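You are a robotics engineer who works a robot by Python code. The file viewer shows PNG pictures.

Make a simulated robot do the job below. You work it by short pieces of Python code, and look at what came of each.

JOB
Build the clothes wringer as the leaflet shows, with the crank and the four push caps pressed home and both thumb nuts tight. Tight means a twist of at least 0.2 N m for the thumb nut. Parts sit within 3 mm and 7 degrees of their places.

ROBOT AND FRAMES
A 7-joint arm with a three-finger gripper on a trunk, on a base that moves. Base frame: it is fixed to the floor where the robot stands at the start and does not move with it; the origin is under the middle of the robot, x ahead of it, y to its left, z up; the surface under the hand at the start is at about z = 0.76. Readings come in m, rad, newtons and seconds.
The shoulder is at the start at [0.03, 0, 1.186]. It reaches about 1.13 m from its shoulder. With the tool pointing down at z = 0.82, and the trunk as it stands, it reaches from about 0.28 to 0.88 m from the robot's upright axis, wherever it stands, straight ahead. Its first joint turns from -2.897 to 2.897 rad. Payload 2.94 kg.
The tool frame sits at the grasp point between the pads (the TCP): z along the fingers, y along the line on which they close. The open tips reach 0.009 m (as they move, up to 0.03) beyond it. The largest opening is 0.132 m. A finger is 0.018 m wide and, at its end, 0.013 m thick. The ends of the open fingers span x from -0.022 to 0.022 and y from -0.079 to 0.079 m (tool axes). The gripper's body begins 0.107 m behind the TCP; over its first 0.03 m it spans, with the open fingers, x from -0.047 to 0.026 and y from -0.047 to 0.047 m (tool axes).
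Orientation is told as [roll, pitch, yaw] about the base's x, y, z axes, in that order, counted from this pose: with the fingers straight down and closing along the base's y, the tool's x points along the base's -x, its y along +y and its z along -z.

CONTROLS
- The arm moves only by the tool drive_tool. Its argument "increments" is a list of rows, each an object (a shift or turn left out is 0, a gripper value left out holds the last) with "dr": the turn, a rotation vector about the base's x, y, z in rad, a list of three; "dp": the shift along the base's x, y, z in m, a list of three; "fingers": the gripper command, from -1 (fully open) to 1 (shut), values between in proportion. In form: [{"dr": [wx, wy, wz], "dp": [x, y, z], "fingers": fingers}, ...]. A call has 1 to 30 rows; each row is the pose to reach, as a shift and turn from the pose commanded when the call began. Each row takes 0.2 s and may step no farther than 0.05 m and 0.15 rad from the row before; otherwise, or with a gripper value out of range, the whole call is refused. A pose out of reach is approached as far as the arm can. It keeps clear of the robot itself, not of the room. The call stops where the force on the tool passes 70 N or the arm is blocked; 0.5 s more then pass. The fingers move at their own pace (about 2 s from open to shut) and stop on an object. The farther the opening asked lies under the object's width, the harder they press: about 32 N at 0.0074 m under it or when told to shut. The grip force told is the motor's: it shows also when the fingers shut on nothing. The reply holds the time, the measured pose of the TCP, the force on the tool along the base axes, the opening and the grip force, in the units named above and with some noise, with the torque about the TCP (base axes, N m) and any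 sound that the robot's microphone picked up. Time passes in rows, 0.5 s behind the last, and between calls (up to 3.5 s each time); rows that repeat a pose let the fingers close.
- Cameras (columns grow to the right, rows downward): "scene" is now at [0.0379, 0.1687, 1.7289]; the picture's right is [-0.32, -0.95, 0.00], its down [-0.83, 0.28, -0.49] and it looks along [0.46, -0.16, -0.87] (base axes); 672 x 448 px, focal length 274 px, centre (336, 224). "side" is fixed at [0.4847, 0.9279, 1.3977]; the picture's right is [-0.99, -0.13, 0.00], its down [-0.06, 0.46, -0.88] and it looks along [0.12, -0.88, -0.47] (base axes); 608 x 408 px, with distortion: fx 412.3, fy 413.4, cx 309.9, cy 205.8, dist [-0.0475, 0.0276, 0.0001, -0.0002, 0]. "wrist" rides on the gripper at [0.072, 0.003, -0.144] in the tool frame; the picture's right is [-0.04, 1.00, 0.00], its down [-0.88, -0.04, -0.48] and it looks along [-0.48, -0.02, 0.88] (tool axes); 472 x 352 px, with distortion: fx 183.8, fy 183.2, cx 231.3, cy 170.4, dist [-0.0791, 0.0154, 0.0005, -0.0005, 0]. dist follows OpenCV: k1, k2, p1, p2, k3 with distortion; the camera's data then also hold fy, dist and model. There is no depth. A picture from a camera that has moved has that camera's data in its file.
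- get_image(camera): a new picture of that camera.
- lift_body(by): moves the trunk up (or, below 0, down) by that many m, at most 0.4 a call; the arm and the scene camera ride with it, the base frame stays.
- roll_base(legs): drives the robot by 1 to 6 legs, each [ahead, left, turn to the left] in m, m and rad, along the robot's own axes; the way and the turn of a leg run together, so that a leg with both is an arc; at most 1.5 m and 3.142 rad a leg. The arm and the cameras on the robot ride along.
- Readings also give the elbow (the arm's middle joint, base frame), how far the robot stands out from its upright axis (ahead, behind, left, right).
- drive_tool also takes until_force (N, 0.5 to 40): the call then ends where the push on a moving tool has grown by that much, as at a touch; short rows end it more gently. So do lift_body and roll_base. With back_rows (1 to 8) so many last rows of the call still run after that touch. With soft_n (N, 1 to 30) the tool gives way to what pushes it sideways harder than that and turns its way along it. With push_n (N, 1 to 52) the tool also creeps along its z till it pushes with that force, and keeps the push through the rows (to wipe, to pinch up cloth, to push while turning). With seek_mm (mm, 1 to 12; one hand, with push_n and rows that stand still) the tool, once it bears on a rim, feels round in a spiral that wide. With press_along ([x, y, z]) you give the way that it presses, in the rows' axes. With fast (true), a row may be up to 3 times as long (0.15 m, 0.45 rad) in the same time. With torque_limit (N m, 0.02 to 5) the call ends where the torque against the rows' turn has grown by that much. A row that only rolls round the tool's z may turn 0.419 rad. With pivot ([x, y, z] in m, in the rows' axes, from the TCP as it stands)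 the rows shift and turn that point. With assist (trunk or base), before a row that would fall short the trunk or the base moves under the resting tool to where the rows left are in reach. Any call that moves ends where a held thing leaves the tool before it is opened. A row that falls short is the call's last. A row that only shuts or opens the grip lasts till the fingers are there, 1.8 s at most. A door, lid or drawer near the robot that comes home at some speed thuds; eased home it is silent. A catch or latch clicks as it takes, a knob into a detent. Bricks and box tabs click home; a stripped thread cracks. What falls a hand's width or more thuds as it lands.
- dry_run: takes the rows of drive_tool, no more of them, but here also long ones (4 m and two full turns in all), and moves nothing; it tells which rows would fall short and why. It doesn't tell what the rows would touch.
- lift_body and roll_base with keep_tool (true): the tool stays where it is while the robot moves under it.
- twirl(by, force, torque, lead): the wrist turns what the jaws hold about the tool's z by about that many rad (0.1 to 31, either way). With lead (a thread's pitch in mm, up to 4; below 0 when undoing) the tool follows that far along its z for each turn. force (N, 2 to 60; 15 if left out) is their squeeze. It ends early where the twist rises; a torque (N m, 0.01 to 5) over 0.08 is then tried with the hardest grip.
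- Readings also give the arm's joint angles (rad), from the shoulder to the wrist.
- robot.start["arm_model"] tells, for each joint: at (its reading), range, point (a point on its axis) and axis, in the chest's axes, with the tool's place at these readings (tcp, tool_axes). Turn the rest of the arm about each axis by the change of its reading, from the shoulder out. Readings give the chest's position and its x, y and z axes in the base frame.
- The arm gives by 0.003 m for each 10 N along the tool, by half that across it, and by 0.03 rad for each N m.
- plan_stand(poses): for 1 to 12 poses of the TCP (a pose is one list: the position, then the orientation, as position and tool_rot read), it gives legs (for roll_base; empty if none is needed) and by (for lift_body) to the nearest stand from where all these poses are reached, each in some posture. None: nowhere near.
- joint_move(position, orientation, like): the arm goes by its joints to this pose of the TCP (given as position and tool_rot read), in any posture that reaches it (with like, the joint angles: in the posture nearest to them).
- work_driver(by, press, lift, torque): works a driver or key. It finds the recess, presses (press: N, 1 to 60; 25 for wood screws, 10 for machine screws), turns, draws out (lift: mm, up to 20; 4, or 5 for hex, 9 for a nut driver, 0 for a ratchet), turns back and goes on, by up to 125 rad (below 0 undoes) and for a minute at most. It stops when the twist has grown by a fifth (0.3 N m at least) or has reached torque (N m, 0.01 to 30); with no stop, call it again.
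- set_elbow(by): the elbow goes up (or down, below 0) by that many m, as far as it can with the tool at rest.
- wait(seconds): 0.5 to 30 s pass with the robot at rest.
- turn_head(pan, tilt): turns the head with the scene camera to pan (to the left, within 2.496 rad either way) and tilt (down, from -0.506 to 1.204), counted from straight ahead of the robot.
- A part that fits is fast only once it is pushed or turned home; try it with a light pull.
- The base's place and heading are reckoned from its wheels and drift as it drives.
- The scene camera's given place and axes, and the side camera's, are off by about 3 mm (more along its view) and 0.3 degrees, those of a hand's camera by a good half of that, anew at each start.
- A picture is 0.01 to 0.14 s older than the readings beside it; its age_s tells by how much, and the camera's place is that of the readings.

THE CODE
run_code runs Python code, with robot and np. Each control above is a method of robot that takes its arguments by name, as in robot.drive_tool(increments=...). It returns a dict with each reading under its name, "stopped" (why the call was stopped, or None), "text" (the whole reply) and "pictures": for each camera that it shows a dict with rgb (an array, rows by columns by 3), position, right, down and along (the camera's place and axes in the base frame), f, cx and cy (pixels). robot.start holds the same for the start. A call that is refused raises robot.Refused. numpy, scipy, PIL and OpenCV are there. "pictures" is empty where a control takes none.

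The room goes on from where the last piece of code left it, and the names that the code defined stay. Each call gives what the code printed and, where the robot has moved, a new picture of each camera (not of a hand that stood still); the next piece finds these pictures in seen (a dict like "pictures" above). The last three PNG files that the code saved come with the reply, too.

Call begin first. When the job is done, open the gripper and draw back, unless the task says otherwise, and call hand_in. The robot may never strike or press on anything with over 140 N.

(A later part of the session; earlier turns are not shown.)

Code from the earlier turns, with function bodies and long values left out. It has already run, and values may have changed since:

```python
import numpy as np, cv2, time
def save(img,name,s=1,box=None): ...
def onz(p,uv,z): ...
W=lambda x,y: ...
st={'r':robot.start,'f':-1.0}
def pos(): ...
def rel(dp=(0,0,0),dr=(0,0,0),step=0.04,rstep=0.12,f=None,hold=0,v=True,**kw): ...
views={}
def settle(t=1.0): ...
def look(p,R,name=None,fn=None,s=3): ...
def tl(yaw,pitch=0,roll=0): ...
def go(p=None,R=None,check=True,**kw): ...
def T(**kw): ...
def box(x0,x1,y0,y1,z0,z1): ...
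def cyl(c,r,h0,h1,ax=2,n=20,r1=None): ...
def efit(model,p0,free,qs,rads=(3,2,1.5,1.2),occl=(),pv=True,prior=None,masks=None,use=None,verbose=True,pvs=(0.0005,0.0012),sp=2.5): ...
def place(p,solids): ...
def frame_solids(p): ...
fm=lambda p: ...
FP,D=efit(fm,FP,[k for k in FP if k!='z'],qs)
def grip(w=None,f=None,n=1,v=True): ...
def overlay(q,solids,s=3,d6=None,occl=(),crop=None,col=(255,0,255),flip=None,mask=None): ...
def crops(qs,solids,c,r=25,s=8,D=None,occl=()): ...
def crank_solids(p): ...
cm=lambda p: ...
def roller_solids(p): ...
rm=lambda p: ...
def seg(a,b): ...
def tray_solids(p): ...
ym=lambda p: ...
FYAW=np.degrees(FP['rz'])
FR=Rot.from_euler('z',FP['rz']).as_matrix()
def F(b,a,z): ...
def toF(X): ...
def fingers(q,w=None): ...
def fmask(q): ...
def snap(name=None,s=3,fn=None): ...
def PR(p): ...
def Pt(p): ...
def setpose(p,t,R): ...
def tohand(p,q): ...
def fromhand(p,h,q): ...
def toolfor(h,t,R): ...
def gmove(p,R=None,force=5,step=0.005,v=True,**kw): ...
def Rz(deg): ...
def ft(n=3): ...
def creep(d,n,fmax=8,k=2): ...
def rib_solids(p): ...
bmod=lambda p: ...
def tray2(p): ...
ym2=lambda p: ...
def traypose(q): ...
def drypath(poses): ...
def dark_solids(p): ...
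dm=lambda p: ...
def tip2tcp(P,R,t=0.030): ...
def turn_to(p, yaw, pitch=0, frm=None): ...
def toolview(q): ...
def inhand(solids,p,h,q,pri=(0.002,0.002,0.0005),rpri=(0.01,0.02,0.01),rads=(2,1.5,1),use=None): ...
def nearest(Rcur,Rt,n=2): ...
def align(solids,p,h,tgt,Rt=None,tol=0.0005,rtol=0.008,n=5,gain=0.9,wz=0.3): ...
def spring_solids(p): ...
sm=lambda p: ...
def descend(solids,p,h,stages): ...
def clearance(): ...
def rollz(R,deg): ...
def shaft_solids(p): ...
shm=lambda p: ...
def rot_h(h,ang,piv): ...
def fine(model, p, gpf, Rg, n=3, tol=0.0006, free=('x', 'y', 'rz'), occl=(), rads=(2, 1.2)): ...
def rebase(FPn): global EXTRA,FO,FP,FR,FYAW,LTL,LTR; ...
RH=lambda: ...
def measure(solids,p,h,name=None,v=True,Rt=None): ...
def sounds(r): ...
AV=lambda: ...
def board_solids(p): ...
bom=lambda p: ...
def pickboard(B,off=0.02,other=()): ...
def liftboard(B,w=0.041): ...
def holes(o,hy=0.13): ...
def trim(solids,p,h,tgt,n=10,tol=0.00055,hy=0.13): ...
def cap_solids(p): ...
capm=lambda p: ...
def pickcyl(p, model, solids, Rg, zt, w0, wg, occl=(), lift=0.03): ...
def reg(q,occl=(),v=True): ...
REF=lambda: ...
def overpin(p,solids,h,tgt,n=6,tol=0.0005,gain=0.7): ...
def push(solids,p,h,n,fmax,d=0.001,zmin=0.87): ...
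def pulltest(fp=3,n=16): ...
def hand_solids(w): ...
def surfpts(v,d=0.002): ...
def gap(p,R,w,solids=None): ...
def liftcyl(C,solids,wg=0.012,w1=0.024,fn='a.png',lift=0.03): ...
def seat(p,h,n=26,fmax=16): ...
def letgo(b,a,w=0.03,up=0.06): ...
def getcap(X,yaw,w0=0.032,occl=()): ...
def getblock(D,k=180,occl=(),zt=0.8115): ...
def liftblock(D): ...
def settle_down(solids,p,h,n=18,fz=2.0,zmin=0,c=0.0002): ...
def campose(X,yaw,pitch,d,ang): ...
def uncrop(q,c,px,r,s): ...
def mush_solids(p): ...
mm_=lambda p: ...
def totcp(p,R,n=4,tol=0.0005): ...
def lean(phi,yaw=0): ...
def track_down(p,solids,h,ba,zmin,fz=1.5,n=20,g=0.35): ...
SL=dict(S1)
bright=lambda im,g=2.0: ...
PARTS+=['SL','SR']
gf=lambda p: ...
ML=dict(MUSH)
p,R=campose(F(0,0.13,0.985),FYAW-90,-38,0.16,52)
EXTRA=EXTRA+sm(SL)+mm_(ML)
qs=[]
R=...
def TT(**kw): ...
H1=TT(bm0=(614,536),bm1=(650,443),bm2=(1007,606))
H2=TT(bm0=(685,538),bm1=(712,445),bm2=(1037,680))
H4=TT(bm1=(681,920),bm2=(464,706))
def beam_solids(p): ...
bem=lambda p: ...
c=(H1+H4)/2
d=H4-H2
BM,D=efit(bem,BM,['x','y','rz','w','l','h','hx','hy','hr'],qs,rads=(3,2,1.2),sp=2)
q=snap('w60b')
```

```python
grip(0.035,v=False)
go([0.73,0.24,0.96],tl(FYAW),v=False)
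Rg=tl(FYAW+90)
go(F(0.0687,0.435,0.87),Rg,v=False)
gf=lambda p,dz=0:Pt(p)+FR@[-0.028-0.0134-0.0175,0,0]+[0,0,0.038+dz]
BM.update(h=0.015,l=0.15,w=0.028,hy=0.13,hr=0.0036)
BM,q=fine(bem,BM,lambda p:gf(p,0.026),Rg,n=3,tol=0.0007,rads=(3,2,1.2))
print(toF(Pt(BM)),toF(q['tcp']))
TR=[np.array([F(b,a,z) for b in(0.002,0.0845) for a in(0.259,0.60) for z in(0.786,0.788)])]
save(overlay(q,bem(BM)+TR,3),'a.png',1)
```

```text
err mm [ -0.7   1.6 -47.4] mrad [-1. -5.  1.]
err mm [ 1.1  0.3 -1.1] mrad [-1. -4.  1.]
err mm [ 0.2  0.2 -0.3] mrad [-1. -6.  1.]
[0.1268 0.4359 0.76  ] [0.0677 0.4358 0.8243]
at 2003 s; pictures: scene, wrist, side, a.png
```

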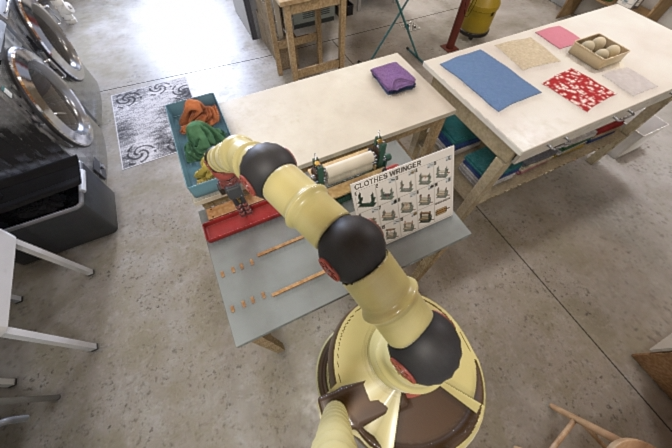

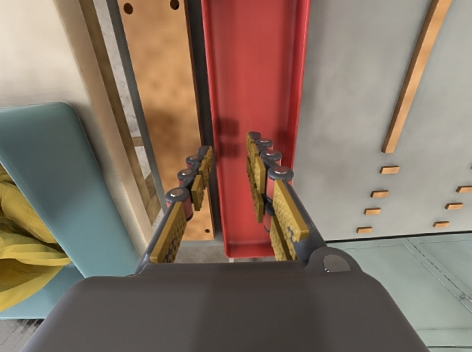

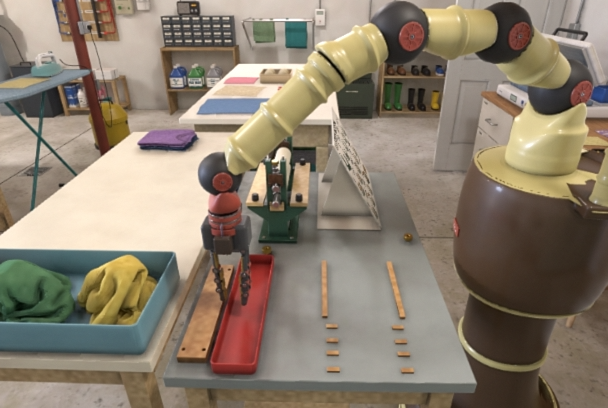

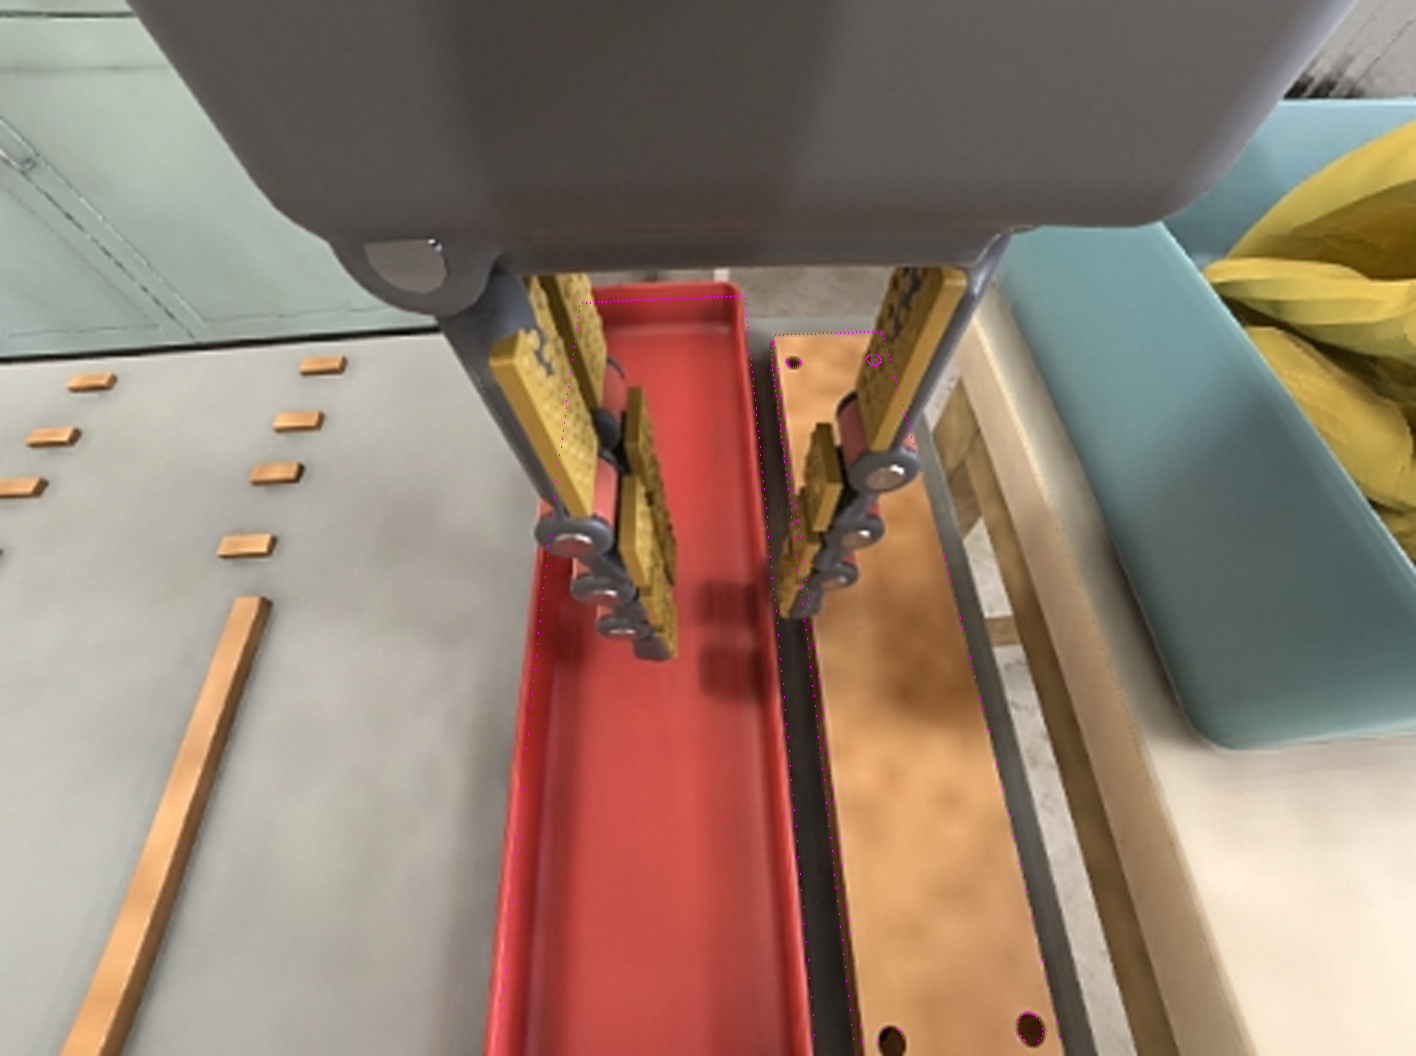

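```python
for i in range(9):
    r=rel([0,0,-0.003],step=0.001,v=False); f,t=ft(1); print(toF(pos()),f.round(1))
    if np.linalg.norm(f)>1.5: break
else:
    for i in range(5):
        r=rel(FR@[0.002,0,0],step=0.001,v=False); f,t=ft(1); print(toF(pos()),f.round(1))
        if np.linalg.norm(f)>4: break
settle(); q=snap(); B_=dict(BM); B_.update(x=BM['x']+0.008,y=BM['y']+0.001)
B_,_=efit(bem,B_,['x','y','rz'],[q],rads=(5,3,1.5),pv=False,prior=dict(x=.01,y=.01)); print(toF(Pt(B_)),np.degrees(B_['rz'])-FYAW)
save(overlay(q,bem(B_)+TR,3),'a.png',1)
```

```text
[0.0677 0.4357 0.8203] [-0.  -0.   0.1]
[0.0676 0.4353 0.8183] [ 0.1 -0.1 -0.3]
[0.0681 0.4352 0.8151] [0.4 0.  0.1]
[0.0679 0.4356 0.8096] [-0.1  0.4  0.1]
[0.0665 0.4355 0.8071] [-0.   0.   0.3]
[0.0668 0.4344 0.8058] [-0.3 -0.  -0.2]
[0.068  0.4341 0.8033] [ 0.3 -0.1  0.2]
[0.0683 0.4346 0.7989] [-0.1  0.2 -0.3]
[0.0675 0.4357 0.7972] [ 0.1 -0.3  0.3]
[0.0707 0.4349 0.7971] [-0.8  0.6  0.9]
[0.0717 0.4349 0.7966] [-0.6 -0.9  0.6]
[0.074  0.435  0.7964] [-0.9 -0.2  0. ]
[0.0766 0.434  0.7975] [-0.9  0.6  0.4]
[0.0778 0.4359 0.797 ] [-0.8 -1.1  1.4]
x=0.8069(0.1) y=0.2609(0.4) rz=0.1220(1.0) n [194]
[0.1341 0.4349 0.76  ] 0.3497243744983862
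at 2022 s; pictures: scene, wrist, side, a.png
```

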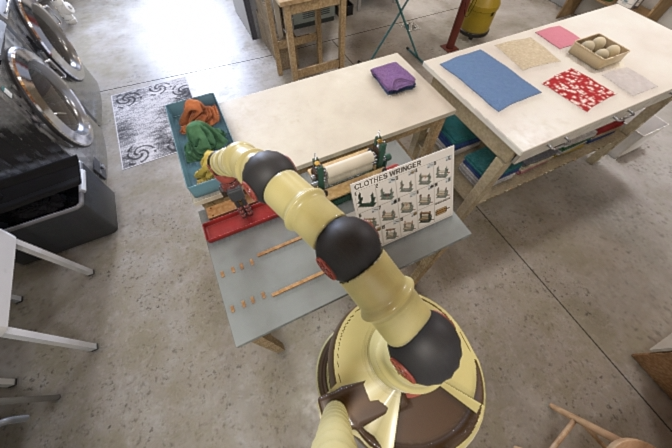

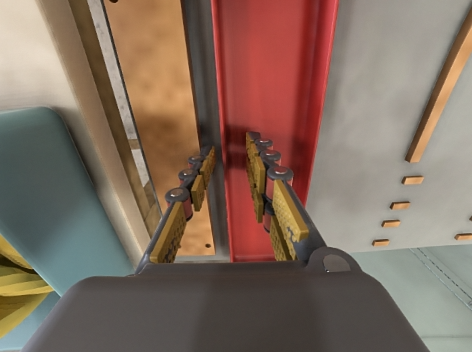

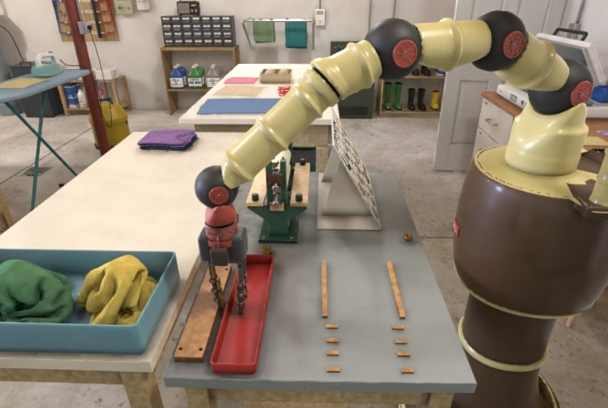

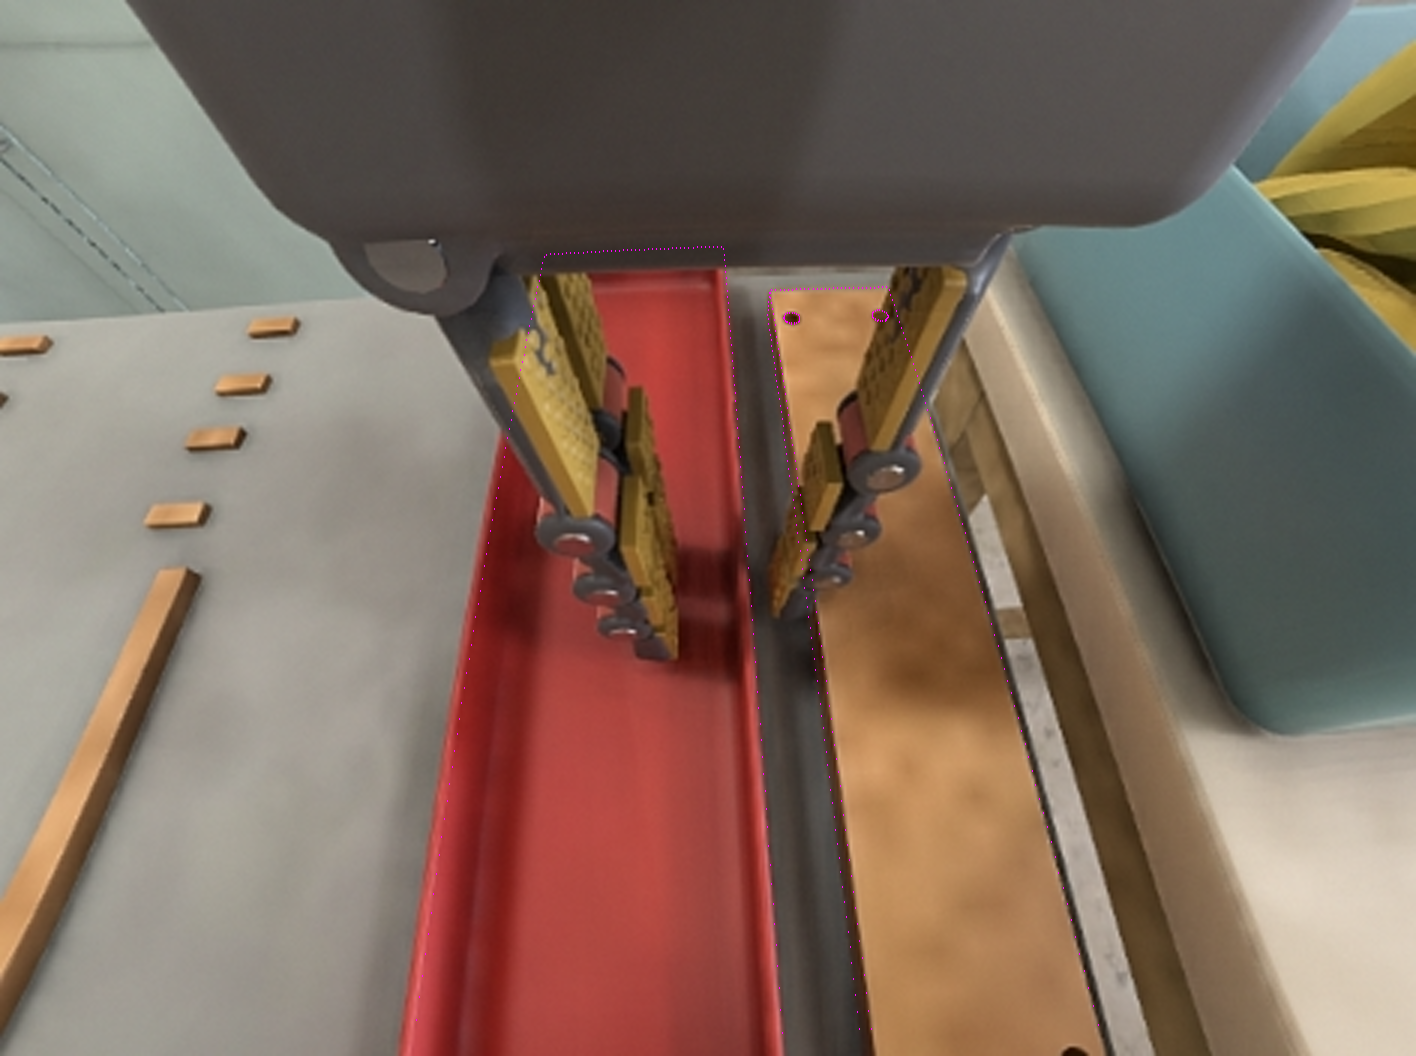

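```python
BM=B_
rel(FR@[-0.003,0,0],step=0.002,v=False); rel([0,0,0.045],step=0.005,v=False)
grip(0.0605,v=False)
Rg=tl(np.degrees(BM['rz'])+90); ax=Rz(np.degrees(BM['rz']))@[0,1,0]
gf=lambda p,dz=0:Pt(p)-0.027*ax+[0,0,0.0355+dz]
go(gf(BM,0.045),Rg,v=False)
BM,q=fine(bem,BM,lambda p:gf(p,0.028),Rg,n=3,tol=0.0007,rads=(3,2,1.2))
for i in range(10):
    e=gf(BM)-pos()
    if e[2]>-0.0012: break
    r=rel([0,0,max(-0.004,e[2])],step=0.001,v=False); f,t=ft(1); print(toF(pos()),f.round(1))
    if np.linalg.norm(f)>1.5: break
settle(); q=snap(); BM,_=efit(bem,BM,['x','y','rz'],[q],rads=(2,1.2),pv=False); print(tohand(BM,q)[0])
save(overlay(q,bem(BM)+TR,3),'a.png',1)
```

```text
err mm [  3.3  -0.7 -17. ] mrad [-1.  7. -1.]
err mm [-1.5 -0.  -1.6] mrad [-1.  6. -1.]
err mm [-0.4 -0.8 -1.1] mrad [-0.  7.  0.]
err mm [-0.3  0.8  0.4] mrad [-1.  6. -1.]
[0.1329 0.408  0.8171] [-0.1 -0.  -0.3]
[0.1341 0.4067 0.8144] [-0.1  0.5 -0.4]
[0.1336 0.4069 0.8112] [ 0.2  0.2 -0.1]
[0.1342 0.4074 0.8062] [0.1 0.2 0.2]
[0.1351 0.4064 0.803 ] [ 0.1 -0.1  0.2]
[0.1357 0.4071 0.7989] [ 0.1 -0.3  0.2]
[0.1347 0.4065 0.7954] [ 0.  -0.3 -0.2]
x=0.8066(0.1) y=0.2607(0.1) rz=0.1216(0.9) n [186]
[-0.0279  0.0006  0.0355]
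at 2046 s; pictures: scene, wrist, side, a.png
```

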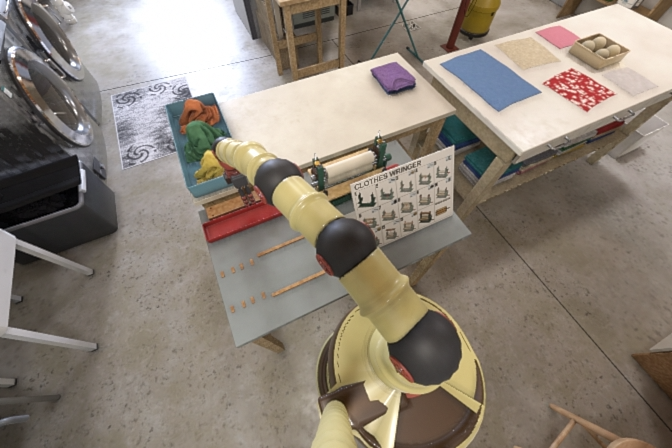

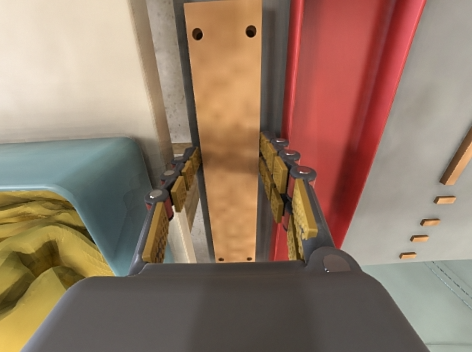

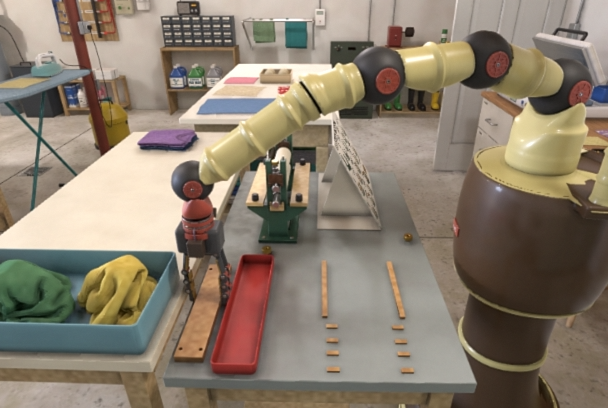

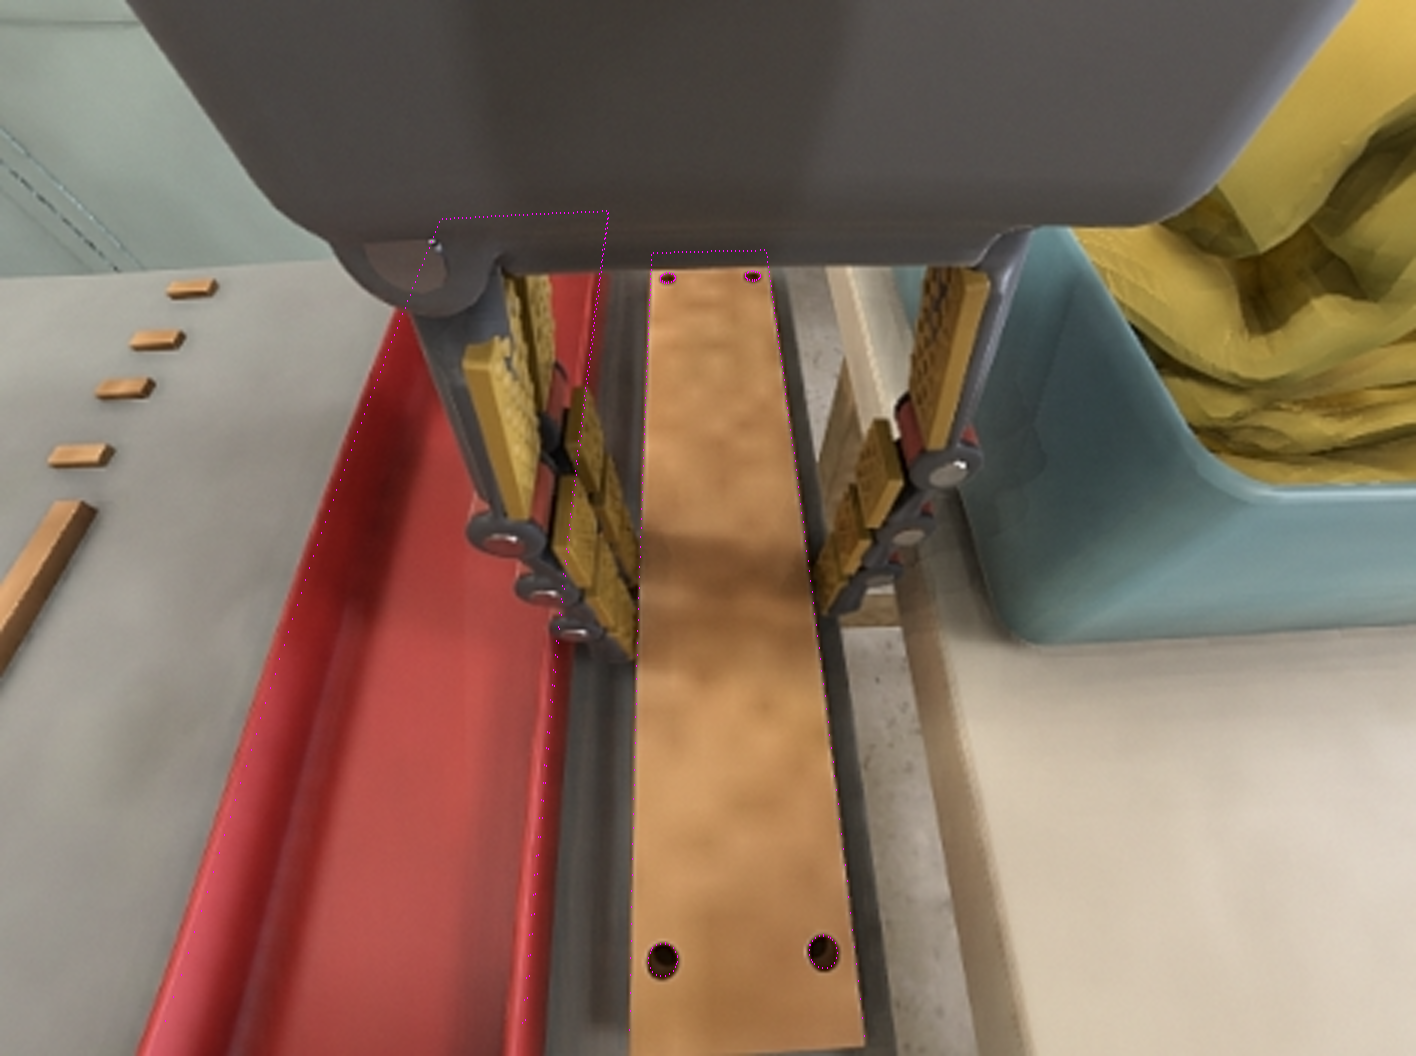

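```python
import inspect
print(pos(), toF(pos()))
print(BM)
print(st['r']['text'][:1500])
```

```text
[0.8108 0.2328 0.7954] [0.1347 0.4065 0.7954]
{'x': np.float64(0.8065670482913618), 'y': np.float64(0.2607154810353931), 'z': 0.76, 'rz': np.float64(0.12163155827230951), 'w': 0.028, 'l': 0.15, 'h': 0.015, 'hx': np.float64(0.019989067513677385), 'hy': 0.13, 'hr': 0.0036, 'rx': 0, 'ry': 0}
clock: 2046.2
position: [0.8108, 0.2328, 0.7954]
tool_rot: [-0.006, 0.0, 1.693]
wrist_force: [-1.0, -0.3, -0.7]
mean force: [-0.01, 0.28, 0.08]
wrist_torque: [0.02, -0.03, 0.02]
gripper_width: 0.0605
gripper_force: 0.1
joint angles: [-0.377, 1.267, 0.213, 0.644, -0.002, 1.004, -1.311]
elbow: [0.4541, 0.0929, 1.2511]
trunk travel left (down, up): [-0.271, 0.269]
robot x, y, heading: [0.0188, -0.0723, 0.004]
stands out: [0.854, 0.291, 0.36, 0.27]
chest position: [0.0249, -0.0682, 1.2059]
chest axes: [[1.0, 0.0043, -0.007], [-0.0043, 1.0, -0.0035], [0.007, 0.0035, 1.0]]
head pan, tilt: [-0.328, 1.061]
at 2046 s; pictures: none, as the robot has not moved
```

```python
grip(0.0565,n=1); print(ft(1))
grip(0.047,n=2); print(ft(1))
q=snap(); h0=tohand(BM,q); print(h0[0])
h0[0][1]=-0.0003
r=rel([0,0,0.045],step=0.005,until_force=8); settle(1.0); q=snap(); print(st['r']['mean force'],st['r']['wrist_torque'])
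hB=inhand(beam_solids,BM,h0,q,pri=(0.002,0.002,0.0005),rpri=(0.02,0.02,0.01))
o=fromhand(BM,hB,q)
save(overlay(q,bem(o),3),'a.png',1)
```

```text
p [0.8103 0.2329 0.7953] rpy [-0.005 -0.006  1.693] F [-0.8, 0.1, 0.4] T [0.02, 0.02, -0.01] w 0.0562 0.1 stop: None ['mean force: [-0.15, -0.21, 0.15]', "joints allow a turn about the tool's z of: [4.189, -1.571]"]
(array([ 0.0882, -0.4532, -0.12  ]), array([-0.0134, -0.0286,  0.    ]))
p [0.812  0.2337 0.7954] rpy [-0.002 -0.004  1.694] F [-0.1, -0.4, -0.6] T [0.1, 0.0, 0.0] w 0.0556 27.9 stop: None ['mean force: [-0.52, -0.12, 0.22]', "joints allow a turn about the tool's z of: [4.189, -1.571]"]
(array([-0.7279, -0.026 ,  0.68  ]), array([-0.2717,  0.0014, -0.12  ]))
[-0.0269  0.0019  0.0364]
p [0.81   0.2355 0.8418] rpy [-0.004 -0.002  1.694] F [1.0, 0.0, -1.0] T [-0.02, -0.01, 0.0] w 0.0556 27.7 stop: None ["joints allow a turn about the tool's z of: [4.189, -1.571]"]
[-0.07, -0.18, -1.53] [0.01, -0.03, -0.03]
x=-0.0274(0.1) y=-0.0003(0.2) z=0.0362(0.4) rx=0.0028(17.6) ry=0.0033(4.9) rz=-0.0020(0.9) n [184]
at 2053 s; pictures: scene, wrist, side, a.png
```

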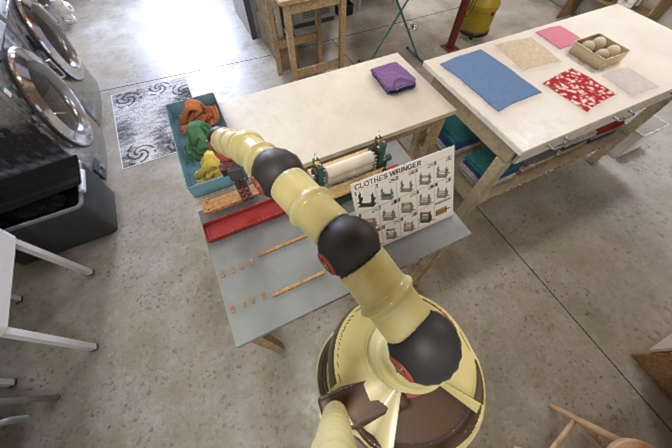

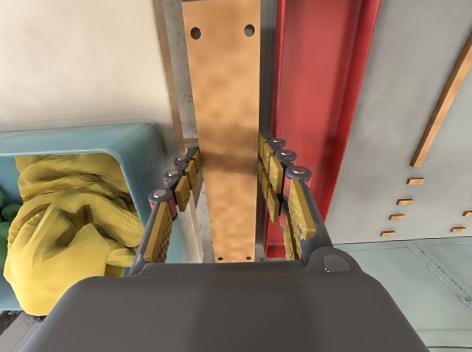

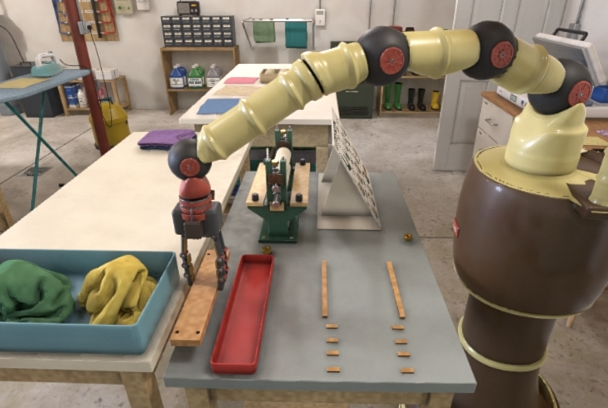

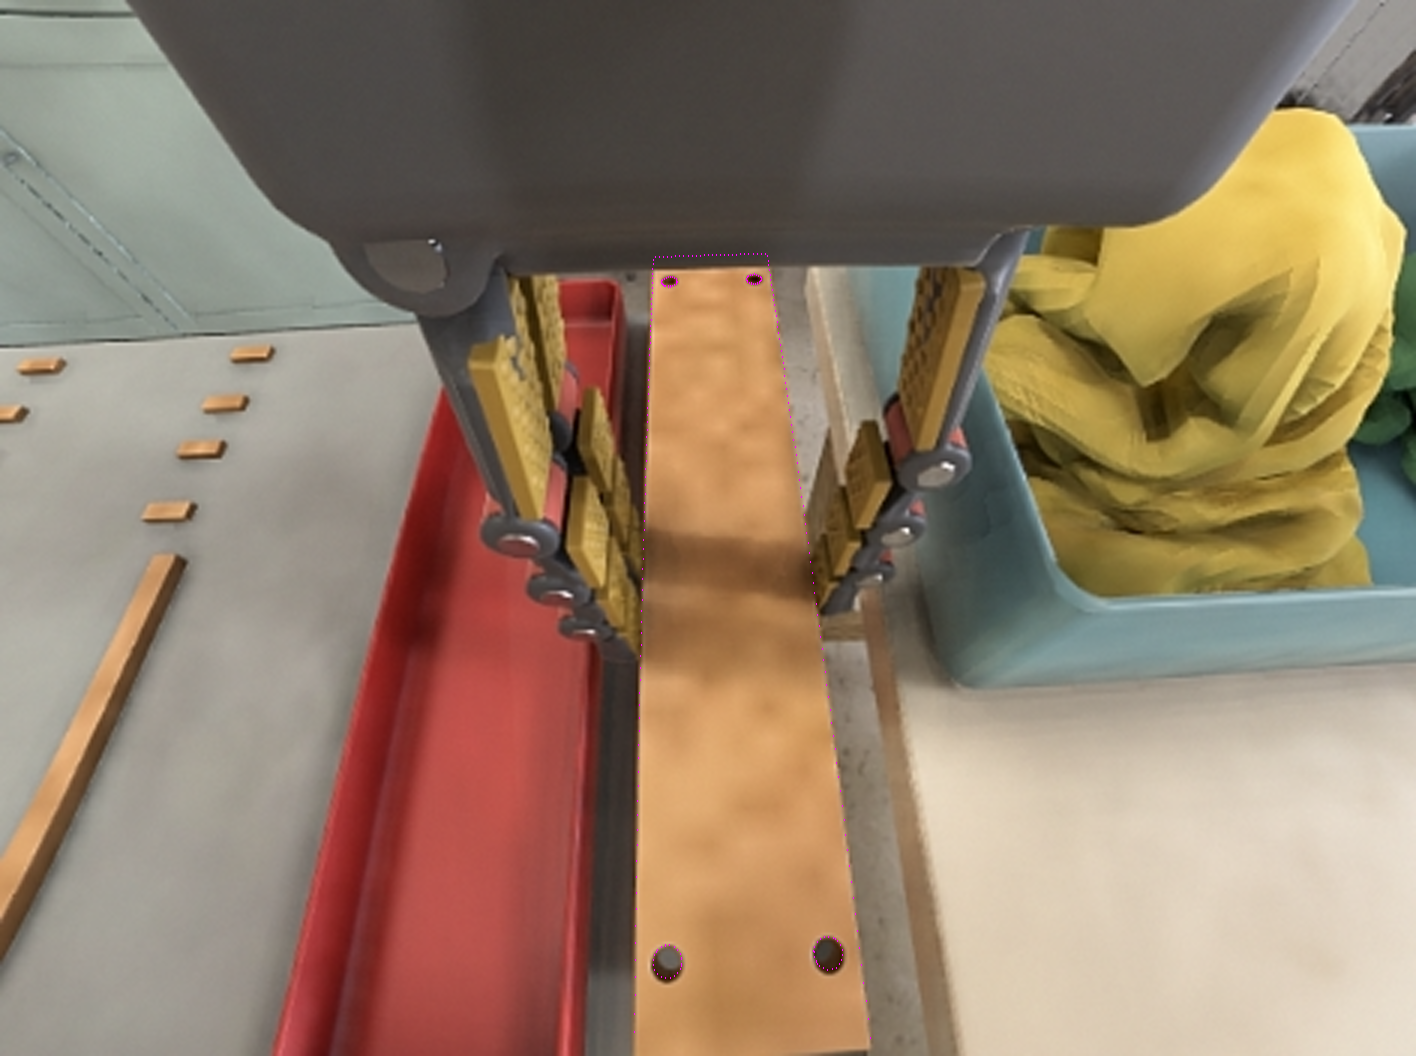

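```python
Rg=tl(FYAW+90)
go(F(0.10,0.39,0.90),Rg,step=0.012,v=False)
go(F(0.03,0.36,1.115),Rg,step=0.02,v=False)
settle(0.8); q=snap(); h1=inhand(beam_solids,BM,hB,q,pri=(0.002,0.002,0.0005),rpri=(0.02,0.02,0.01))
o=fromhand(BM,h1,q); print(toF(Pt(o)),holes(o))
assert min(h[2] for h in holes(o))>1.06
go(F(0,-0.0274,1.11),Rg,step=0.02,v=False)
settle(1.0); q=snap(); h1=inhand(beam_solids,BM,hB,q,pri=(0.002,0.002,0.0005),rpri=(0.02,0.02,0.01))
q,o=measure(beam_solids,BM,h1); print(holes(o))
save(overlay(q,bem(o)+fm(FP),3),'a.png',1)
```

```text
x=-0.0275(0.2) y=-0.0005(0.2) z=0.0361(0.4) rx=-0.0000(18.0) ry=-0.0043(5.3) rz=0.0003(1.0) n [183]
[0.0316 0.3883 1.0776] [array([0.0315, 0.5183, 1.0766]), array([0.0318, 0.2583, 1.0785])]
x=-0.0275(0.1) y=-0.0004(0.2) z=0.0362(0.4) rx=-0.0023(17.8) ry=-0.0045(5.2) rz=0.0005(1.0) n [183]
obj in frame [-0.0011 -0.0016  1.0755] rot mrad [-5.  3. -1.] F [-0.2 -0.3 -1.8] T [-0.08 -0.   -0.01]
[array([-0.001 ,  0.1284,  1.0748]), array([-0.0011, -0.1316,  1.0761])]
at 2065 s; pictures: scene, wrist, side, a.png
```

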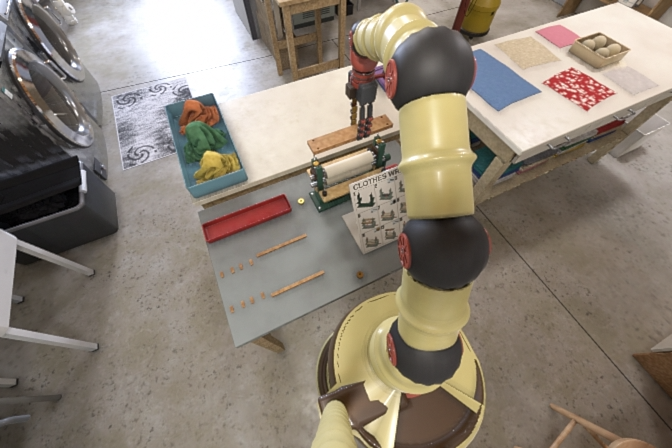

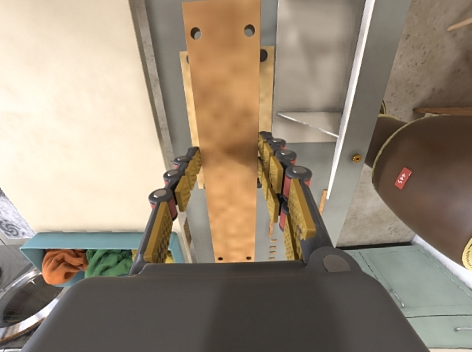

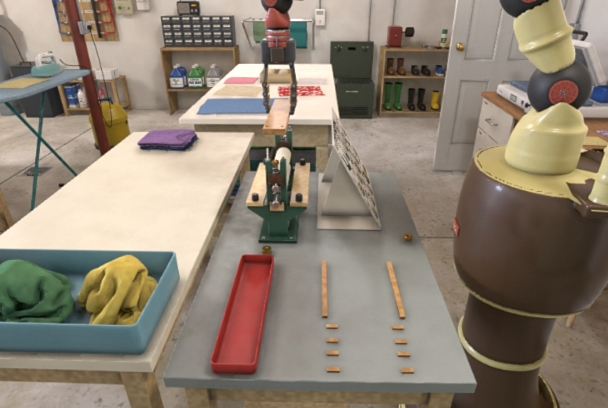

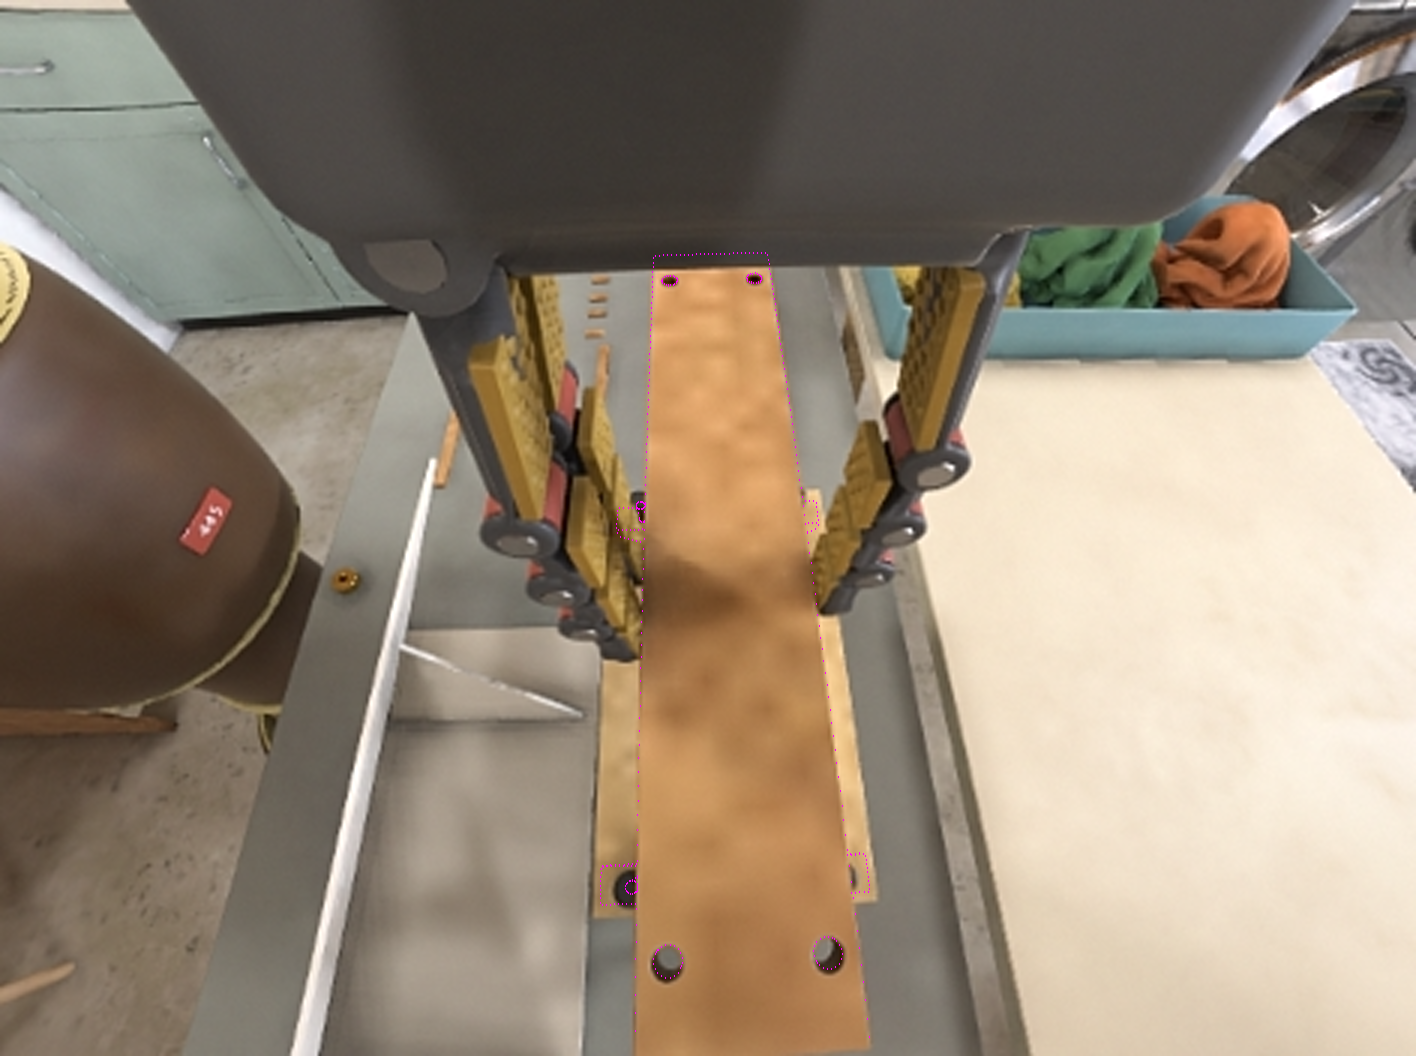

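```python
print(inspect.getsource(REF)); print(len(REF()),len(EXTRA))
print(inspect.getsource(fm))
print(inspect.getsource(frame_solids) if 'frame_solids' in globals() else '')
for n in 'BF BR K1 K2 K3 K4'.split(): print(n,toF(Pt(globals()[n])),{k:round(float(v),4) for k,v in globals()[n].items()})
hB=h1
go(F(0.06,-0.0274,1.085),Rg,step=0.01,v=False)
q,o=measure(beam_solids,BM,hB,name='bm1'); print(holes(o)); q_=reg(snap(),occl=bem(o)+EXTRA)
save(overlay(q,bem(o)+fm(FP)+EXTRA,3),'a.png',1)
```

```text
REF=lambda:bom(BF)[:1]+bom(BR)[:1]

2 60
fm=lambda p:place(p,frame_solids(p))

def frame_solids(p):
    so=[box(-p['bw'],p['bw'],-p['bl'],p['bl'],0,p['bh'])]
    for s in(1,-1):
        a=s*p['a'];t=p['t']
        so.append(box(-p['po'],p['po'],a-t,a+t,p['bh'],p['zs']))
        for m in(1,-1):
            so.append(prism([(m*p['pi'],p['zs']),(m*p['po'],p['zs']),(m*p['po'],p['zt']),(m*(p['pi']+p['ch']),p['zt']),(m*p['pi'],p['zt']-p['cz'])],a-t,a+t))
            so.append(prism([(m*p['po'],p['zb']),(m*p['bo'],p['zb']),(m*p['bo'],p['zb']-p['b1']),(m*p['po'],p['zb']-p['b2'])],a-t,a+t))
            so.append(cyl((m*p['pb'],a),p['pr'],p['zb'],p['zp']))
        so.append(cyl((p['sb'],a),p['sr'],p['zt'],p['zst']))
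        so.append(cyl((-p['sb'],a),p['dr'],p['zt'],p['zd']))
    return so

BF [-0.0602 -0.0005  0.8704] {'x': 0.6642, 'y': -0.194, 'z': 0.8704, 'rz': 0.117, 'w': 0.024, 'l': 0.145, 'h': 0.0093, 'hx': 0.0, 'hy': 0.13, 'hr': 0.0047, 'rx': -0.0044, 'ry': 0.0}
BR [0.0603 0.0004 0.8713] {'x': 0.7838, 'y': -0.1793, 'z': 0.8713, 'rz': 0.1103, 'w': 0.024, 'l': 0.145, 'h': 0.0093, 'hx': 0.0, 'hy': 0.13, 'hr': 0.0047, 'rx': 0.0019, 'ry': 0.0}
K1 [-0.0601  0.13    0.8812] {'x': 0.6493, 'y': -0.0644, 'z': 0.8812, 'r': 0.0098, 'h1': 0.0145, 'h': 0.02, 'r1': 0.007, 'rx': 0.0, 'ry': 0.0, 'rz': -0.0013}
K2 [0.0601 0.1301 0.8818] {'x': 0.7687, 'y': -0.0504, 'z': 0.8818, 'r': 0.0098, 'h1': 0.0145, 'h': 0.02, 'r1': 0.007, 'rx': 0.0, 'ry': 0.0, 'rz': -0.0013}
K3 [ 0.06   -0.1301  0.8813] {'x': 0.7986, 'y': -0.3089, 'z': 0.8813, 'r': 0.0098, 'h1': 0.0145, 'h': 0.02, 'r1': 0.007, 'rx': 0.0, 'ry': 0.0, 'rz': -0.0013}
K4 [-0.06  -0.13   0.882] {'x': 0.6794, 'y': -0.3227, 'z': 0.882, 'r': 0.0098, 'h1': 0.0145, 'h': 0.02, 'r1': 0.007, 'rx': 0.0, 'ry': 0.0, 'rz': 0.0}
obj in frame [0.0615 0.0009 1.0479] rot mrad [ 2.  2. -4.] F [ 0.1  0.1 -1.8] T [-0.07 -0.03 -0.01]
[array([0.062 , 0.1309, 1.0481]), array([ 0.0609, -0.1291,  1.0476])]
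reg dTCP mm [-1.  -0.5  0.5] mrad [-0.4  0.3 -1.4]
at 2068 s; pictures: scene, wrist, side, a.png
```

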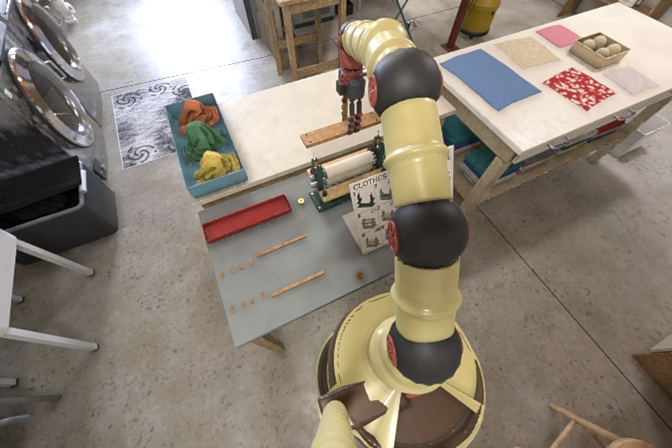

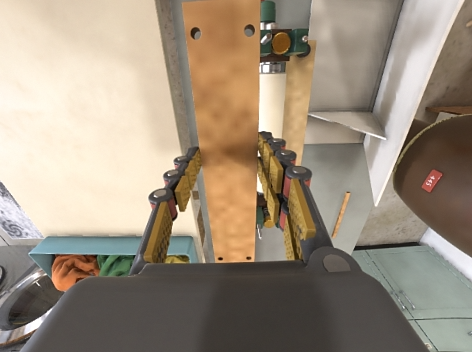

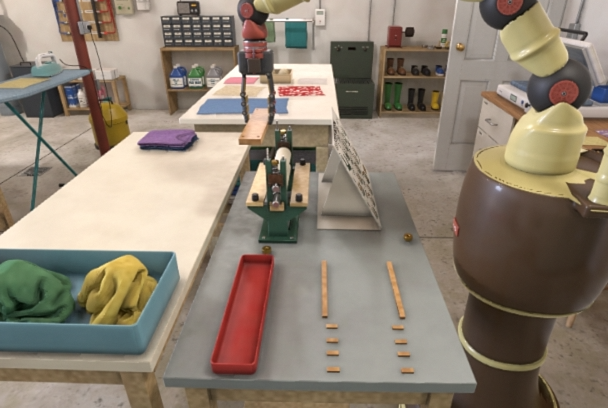

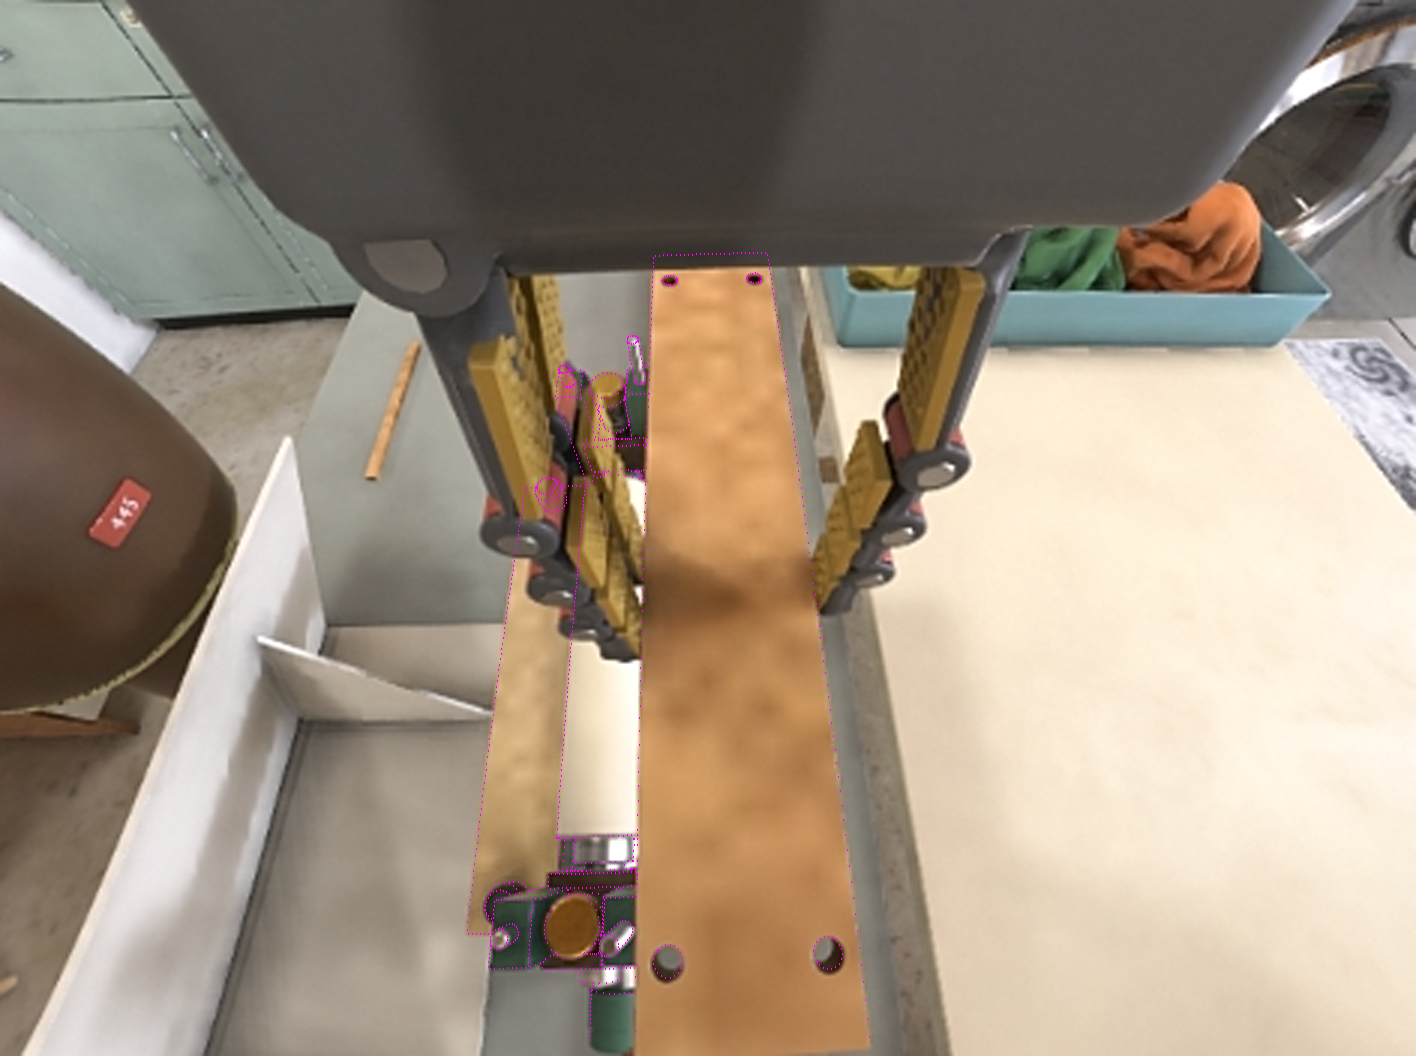

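```python
q,o=align(beam_solids,BM,hB,F(0.06,0,1.039),tol=0.0008,rtol=0.004,n=3)
offs=[]
for i in range(3):
    settle(0.5); q0=snap(); q1=reg(q0,occl=bem(fromhand(BM,hB,q0))+EXTRA); o0=fromhand(BM,hB,q0); o1=fromhand(BM,hB,q1)
    offs.append(np.array(holes(o1))-np.array(holes(o0)))
print((np.array(offs)*1000).round(1)); print(holes(o1))
save(np.hstack([crops([q1],fm(FP)+bem(o1),F(0.02,s*0.13,1.02),r=30,s=8) for s in(1,-1)]),'b.png',1)
rel(FR@[-0.06,0,0],step=0.005,until_force=3,v=False)
q,o=measure(beam_solids,BM,hB); q0=snap(); print(holes(o),'kin+off',np.array(holes(fromhand(BM,hB,q0)))+np.mean(offs,0))
save(crops([q],fm(FP)+bem(o),F(0,-0.13,1.05),r=50,s=7),'a.png',1)
```

```text
obj in frame [0.0615 0.0009 1.0478] rot mrad [ 2.  2. -4.] F [-0.1 -0.1 -1.7] T [-0.08 -0.01 -0.02]
obj in frame [0.0596 0.0001 1.0394] rot mrad [ 2.  1. -4.] F [ 0.4 -0.3 -1.8] T [-0.04 -0.01  0.02]
obj in frame [0.0598 0.0001 1.038 ] rot mrad [-0.  3.  6.] F [-0.  -0.3 -2.1] T [-0.06  0.01 -0.02]
obj in frame [ 0.0605 -0.0002  1.0384] rot mrad [-4. -4. -3.] F [-0.1 -0.1 -1.5] T [-0.02 -0.01  0.  ]
reg dTCP mm [-1.  -0.3  0.9] mrad [ 0.5  0.  -1.5]
reg dTCP mm [-1.  -0.3  0.9] mrad [ 0.5  0.1 -1.5]
reg dTCP mm [-1.  -0.3  0.9] mrad [ 0.5  0.2 -1.6]
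[[[-0.8 -0.1  1. ]
  [-1.2 -0.1  0.9]]

 [[-0.8 -0.1  1. ]
  [-1.2 -0.1  0.8]]

 [[-0.8 -0.1  0.9]
  [-1.2 -0.1  0.8]]]
[array([0.061 , 0.1299, 1.0379]), array([ 0.0601, -0.1301,  1.0389])]
obj in frame [0.0012 0.0001 1.0383] rot mrad [-3. -2. -3.] F [ 0.  -0.1 -1.8] T [-0.07 -0.   -0.01]
[array([0.0015, 0.1301, 1.0379]), array([ 0.0008, -0.1299,  1.0387])] kin+off [[ 0.0018  0.1298  1.0389]
 [ 0.0007 -0.1302  1.0397]]
at 2078 s; pictures: scene, wrist, side, b.png, a.png
```

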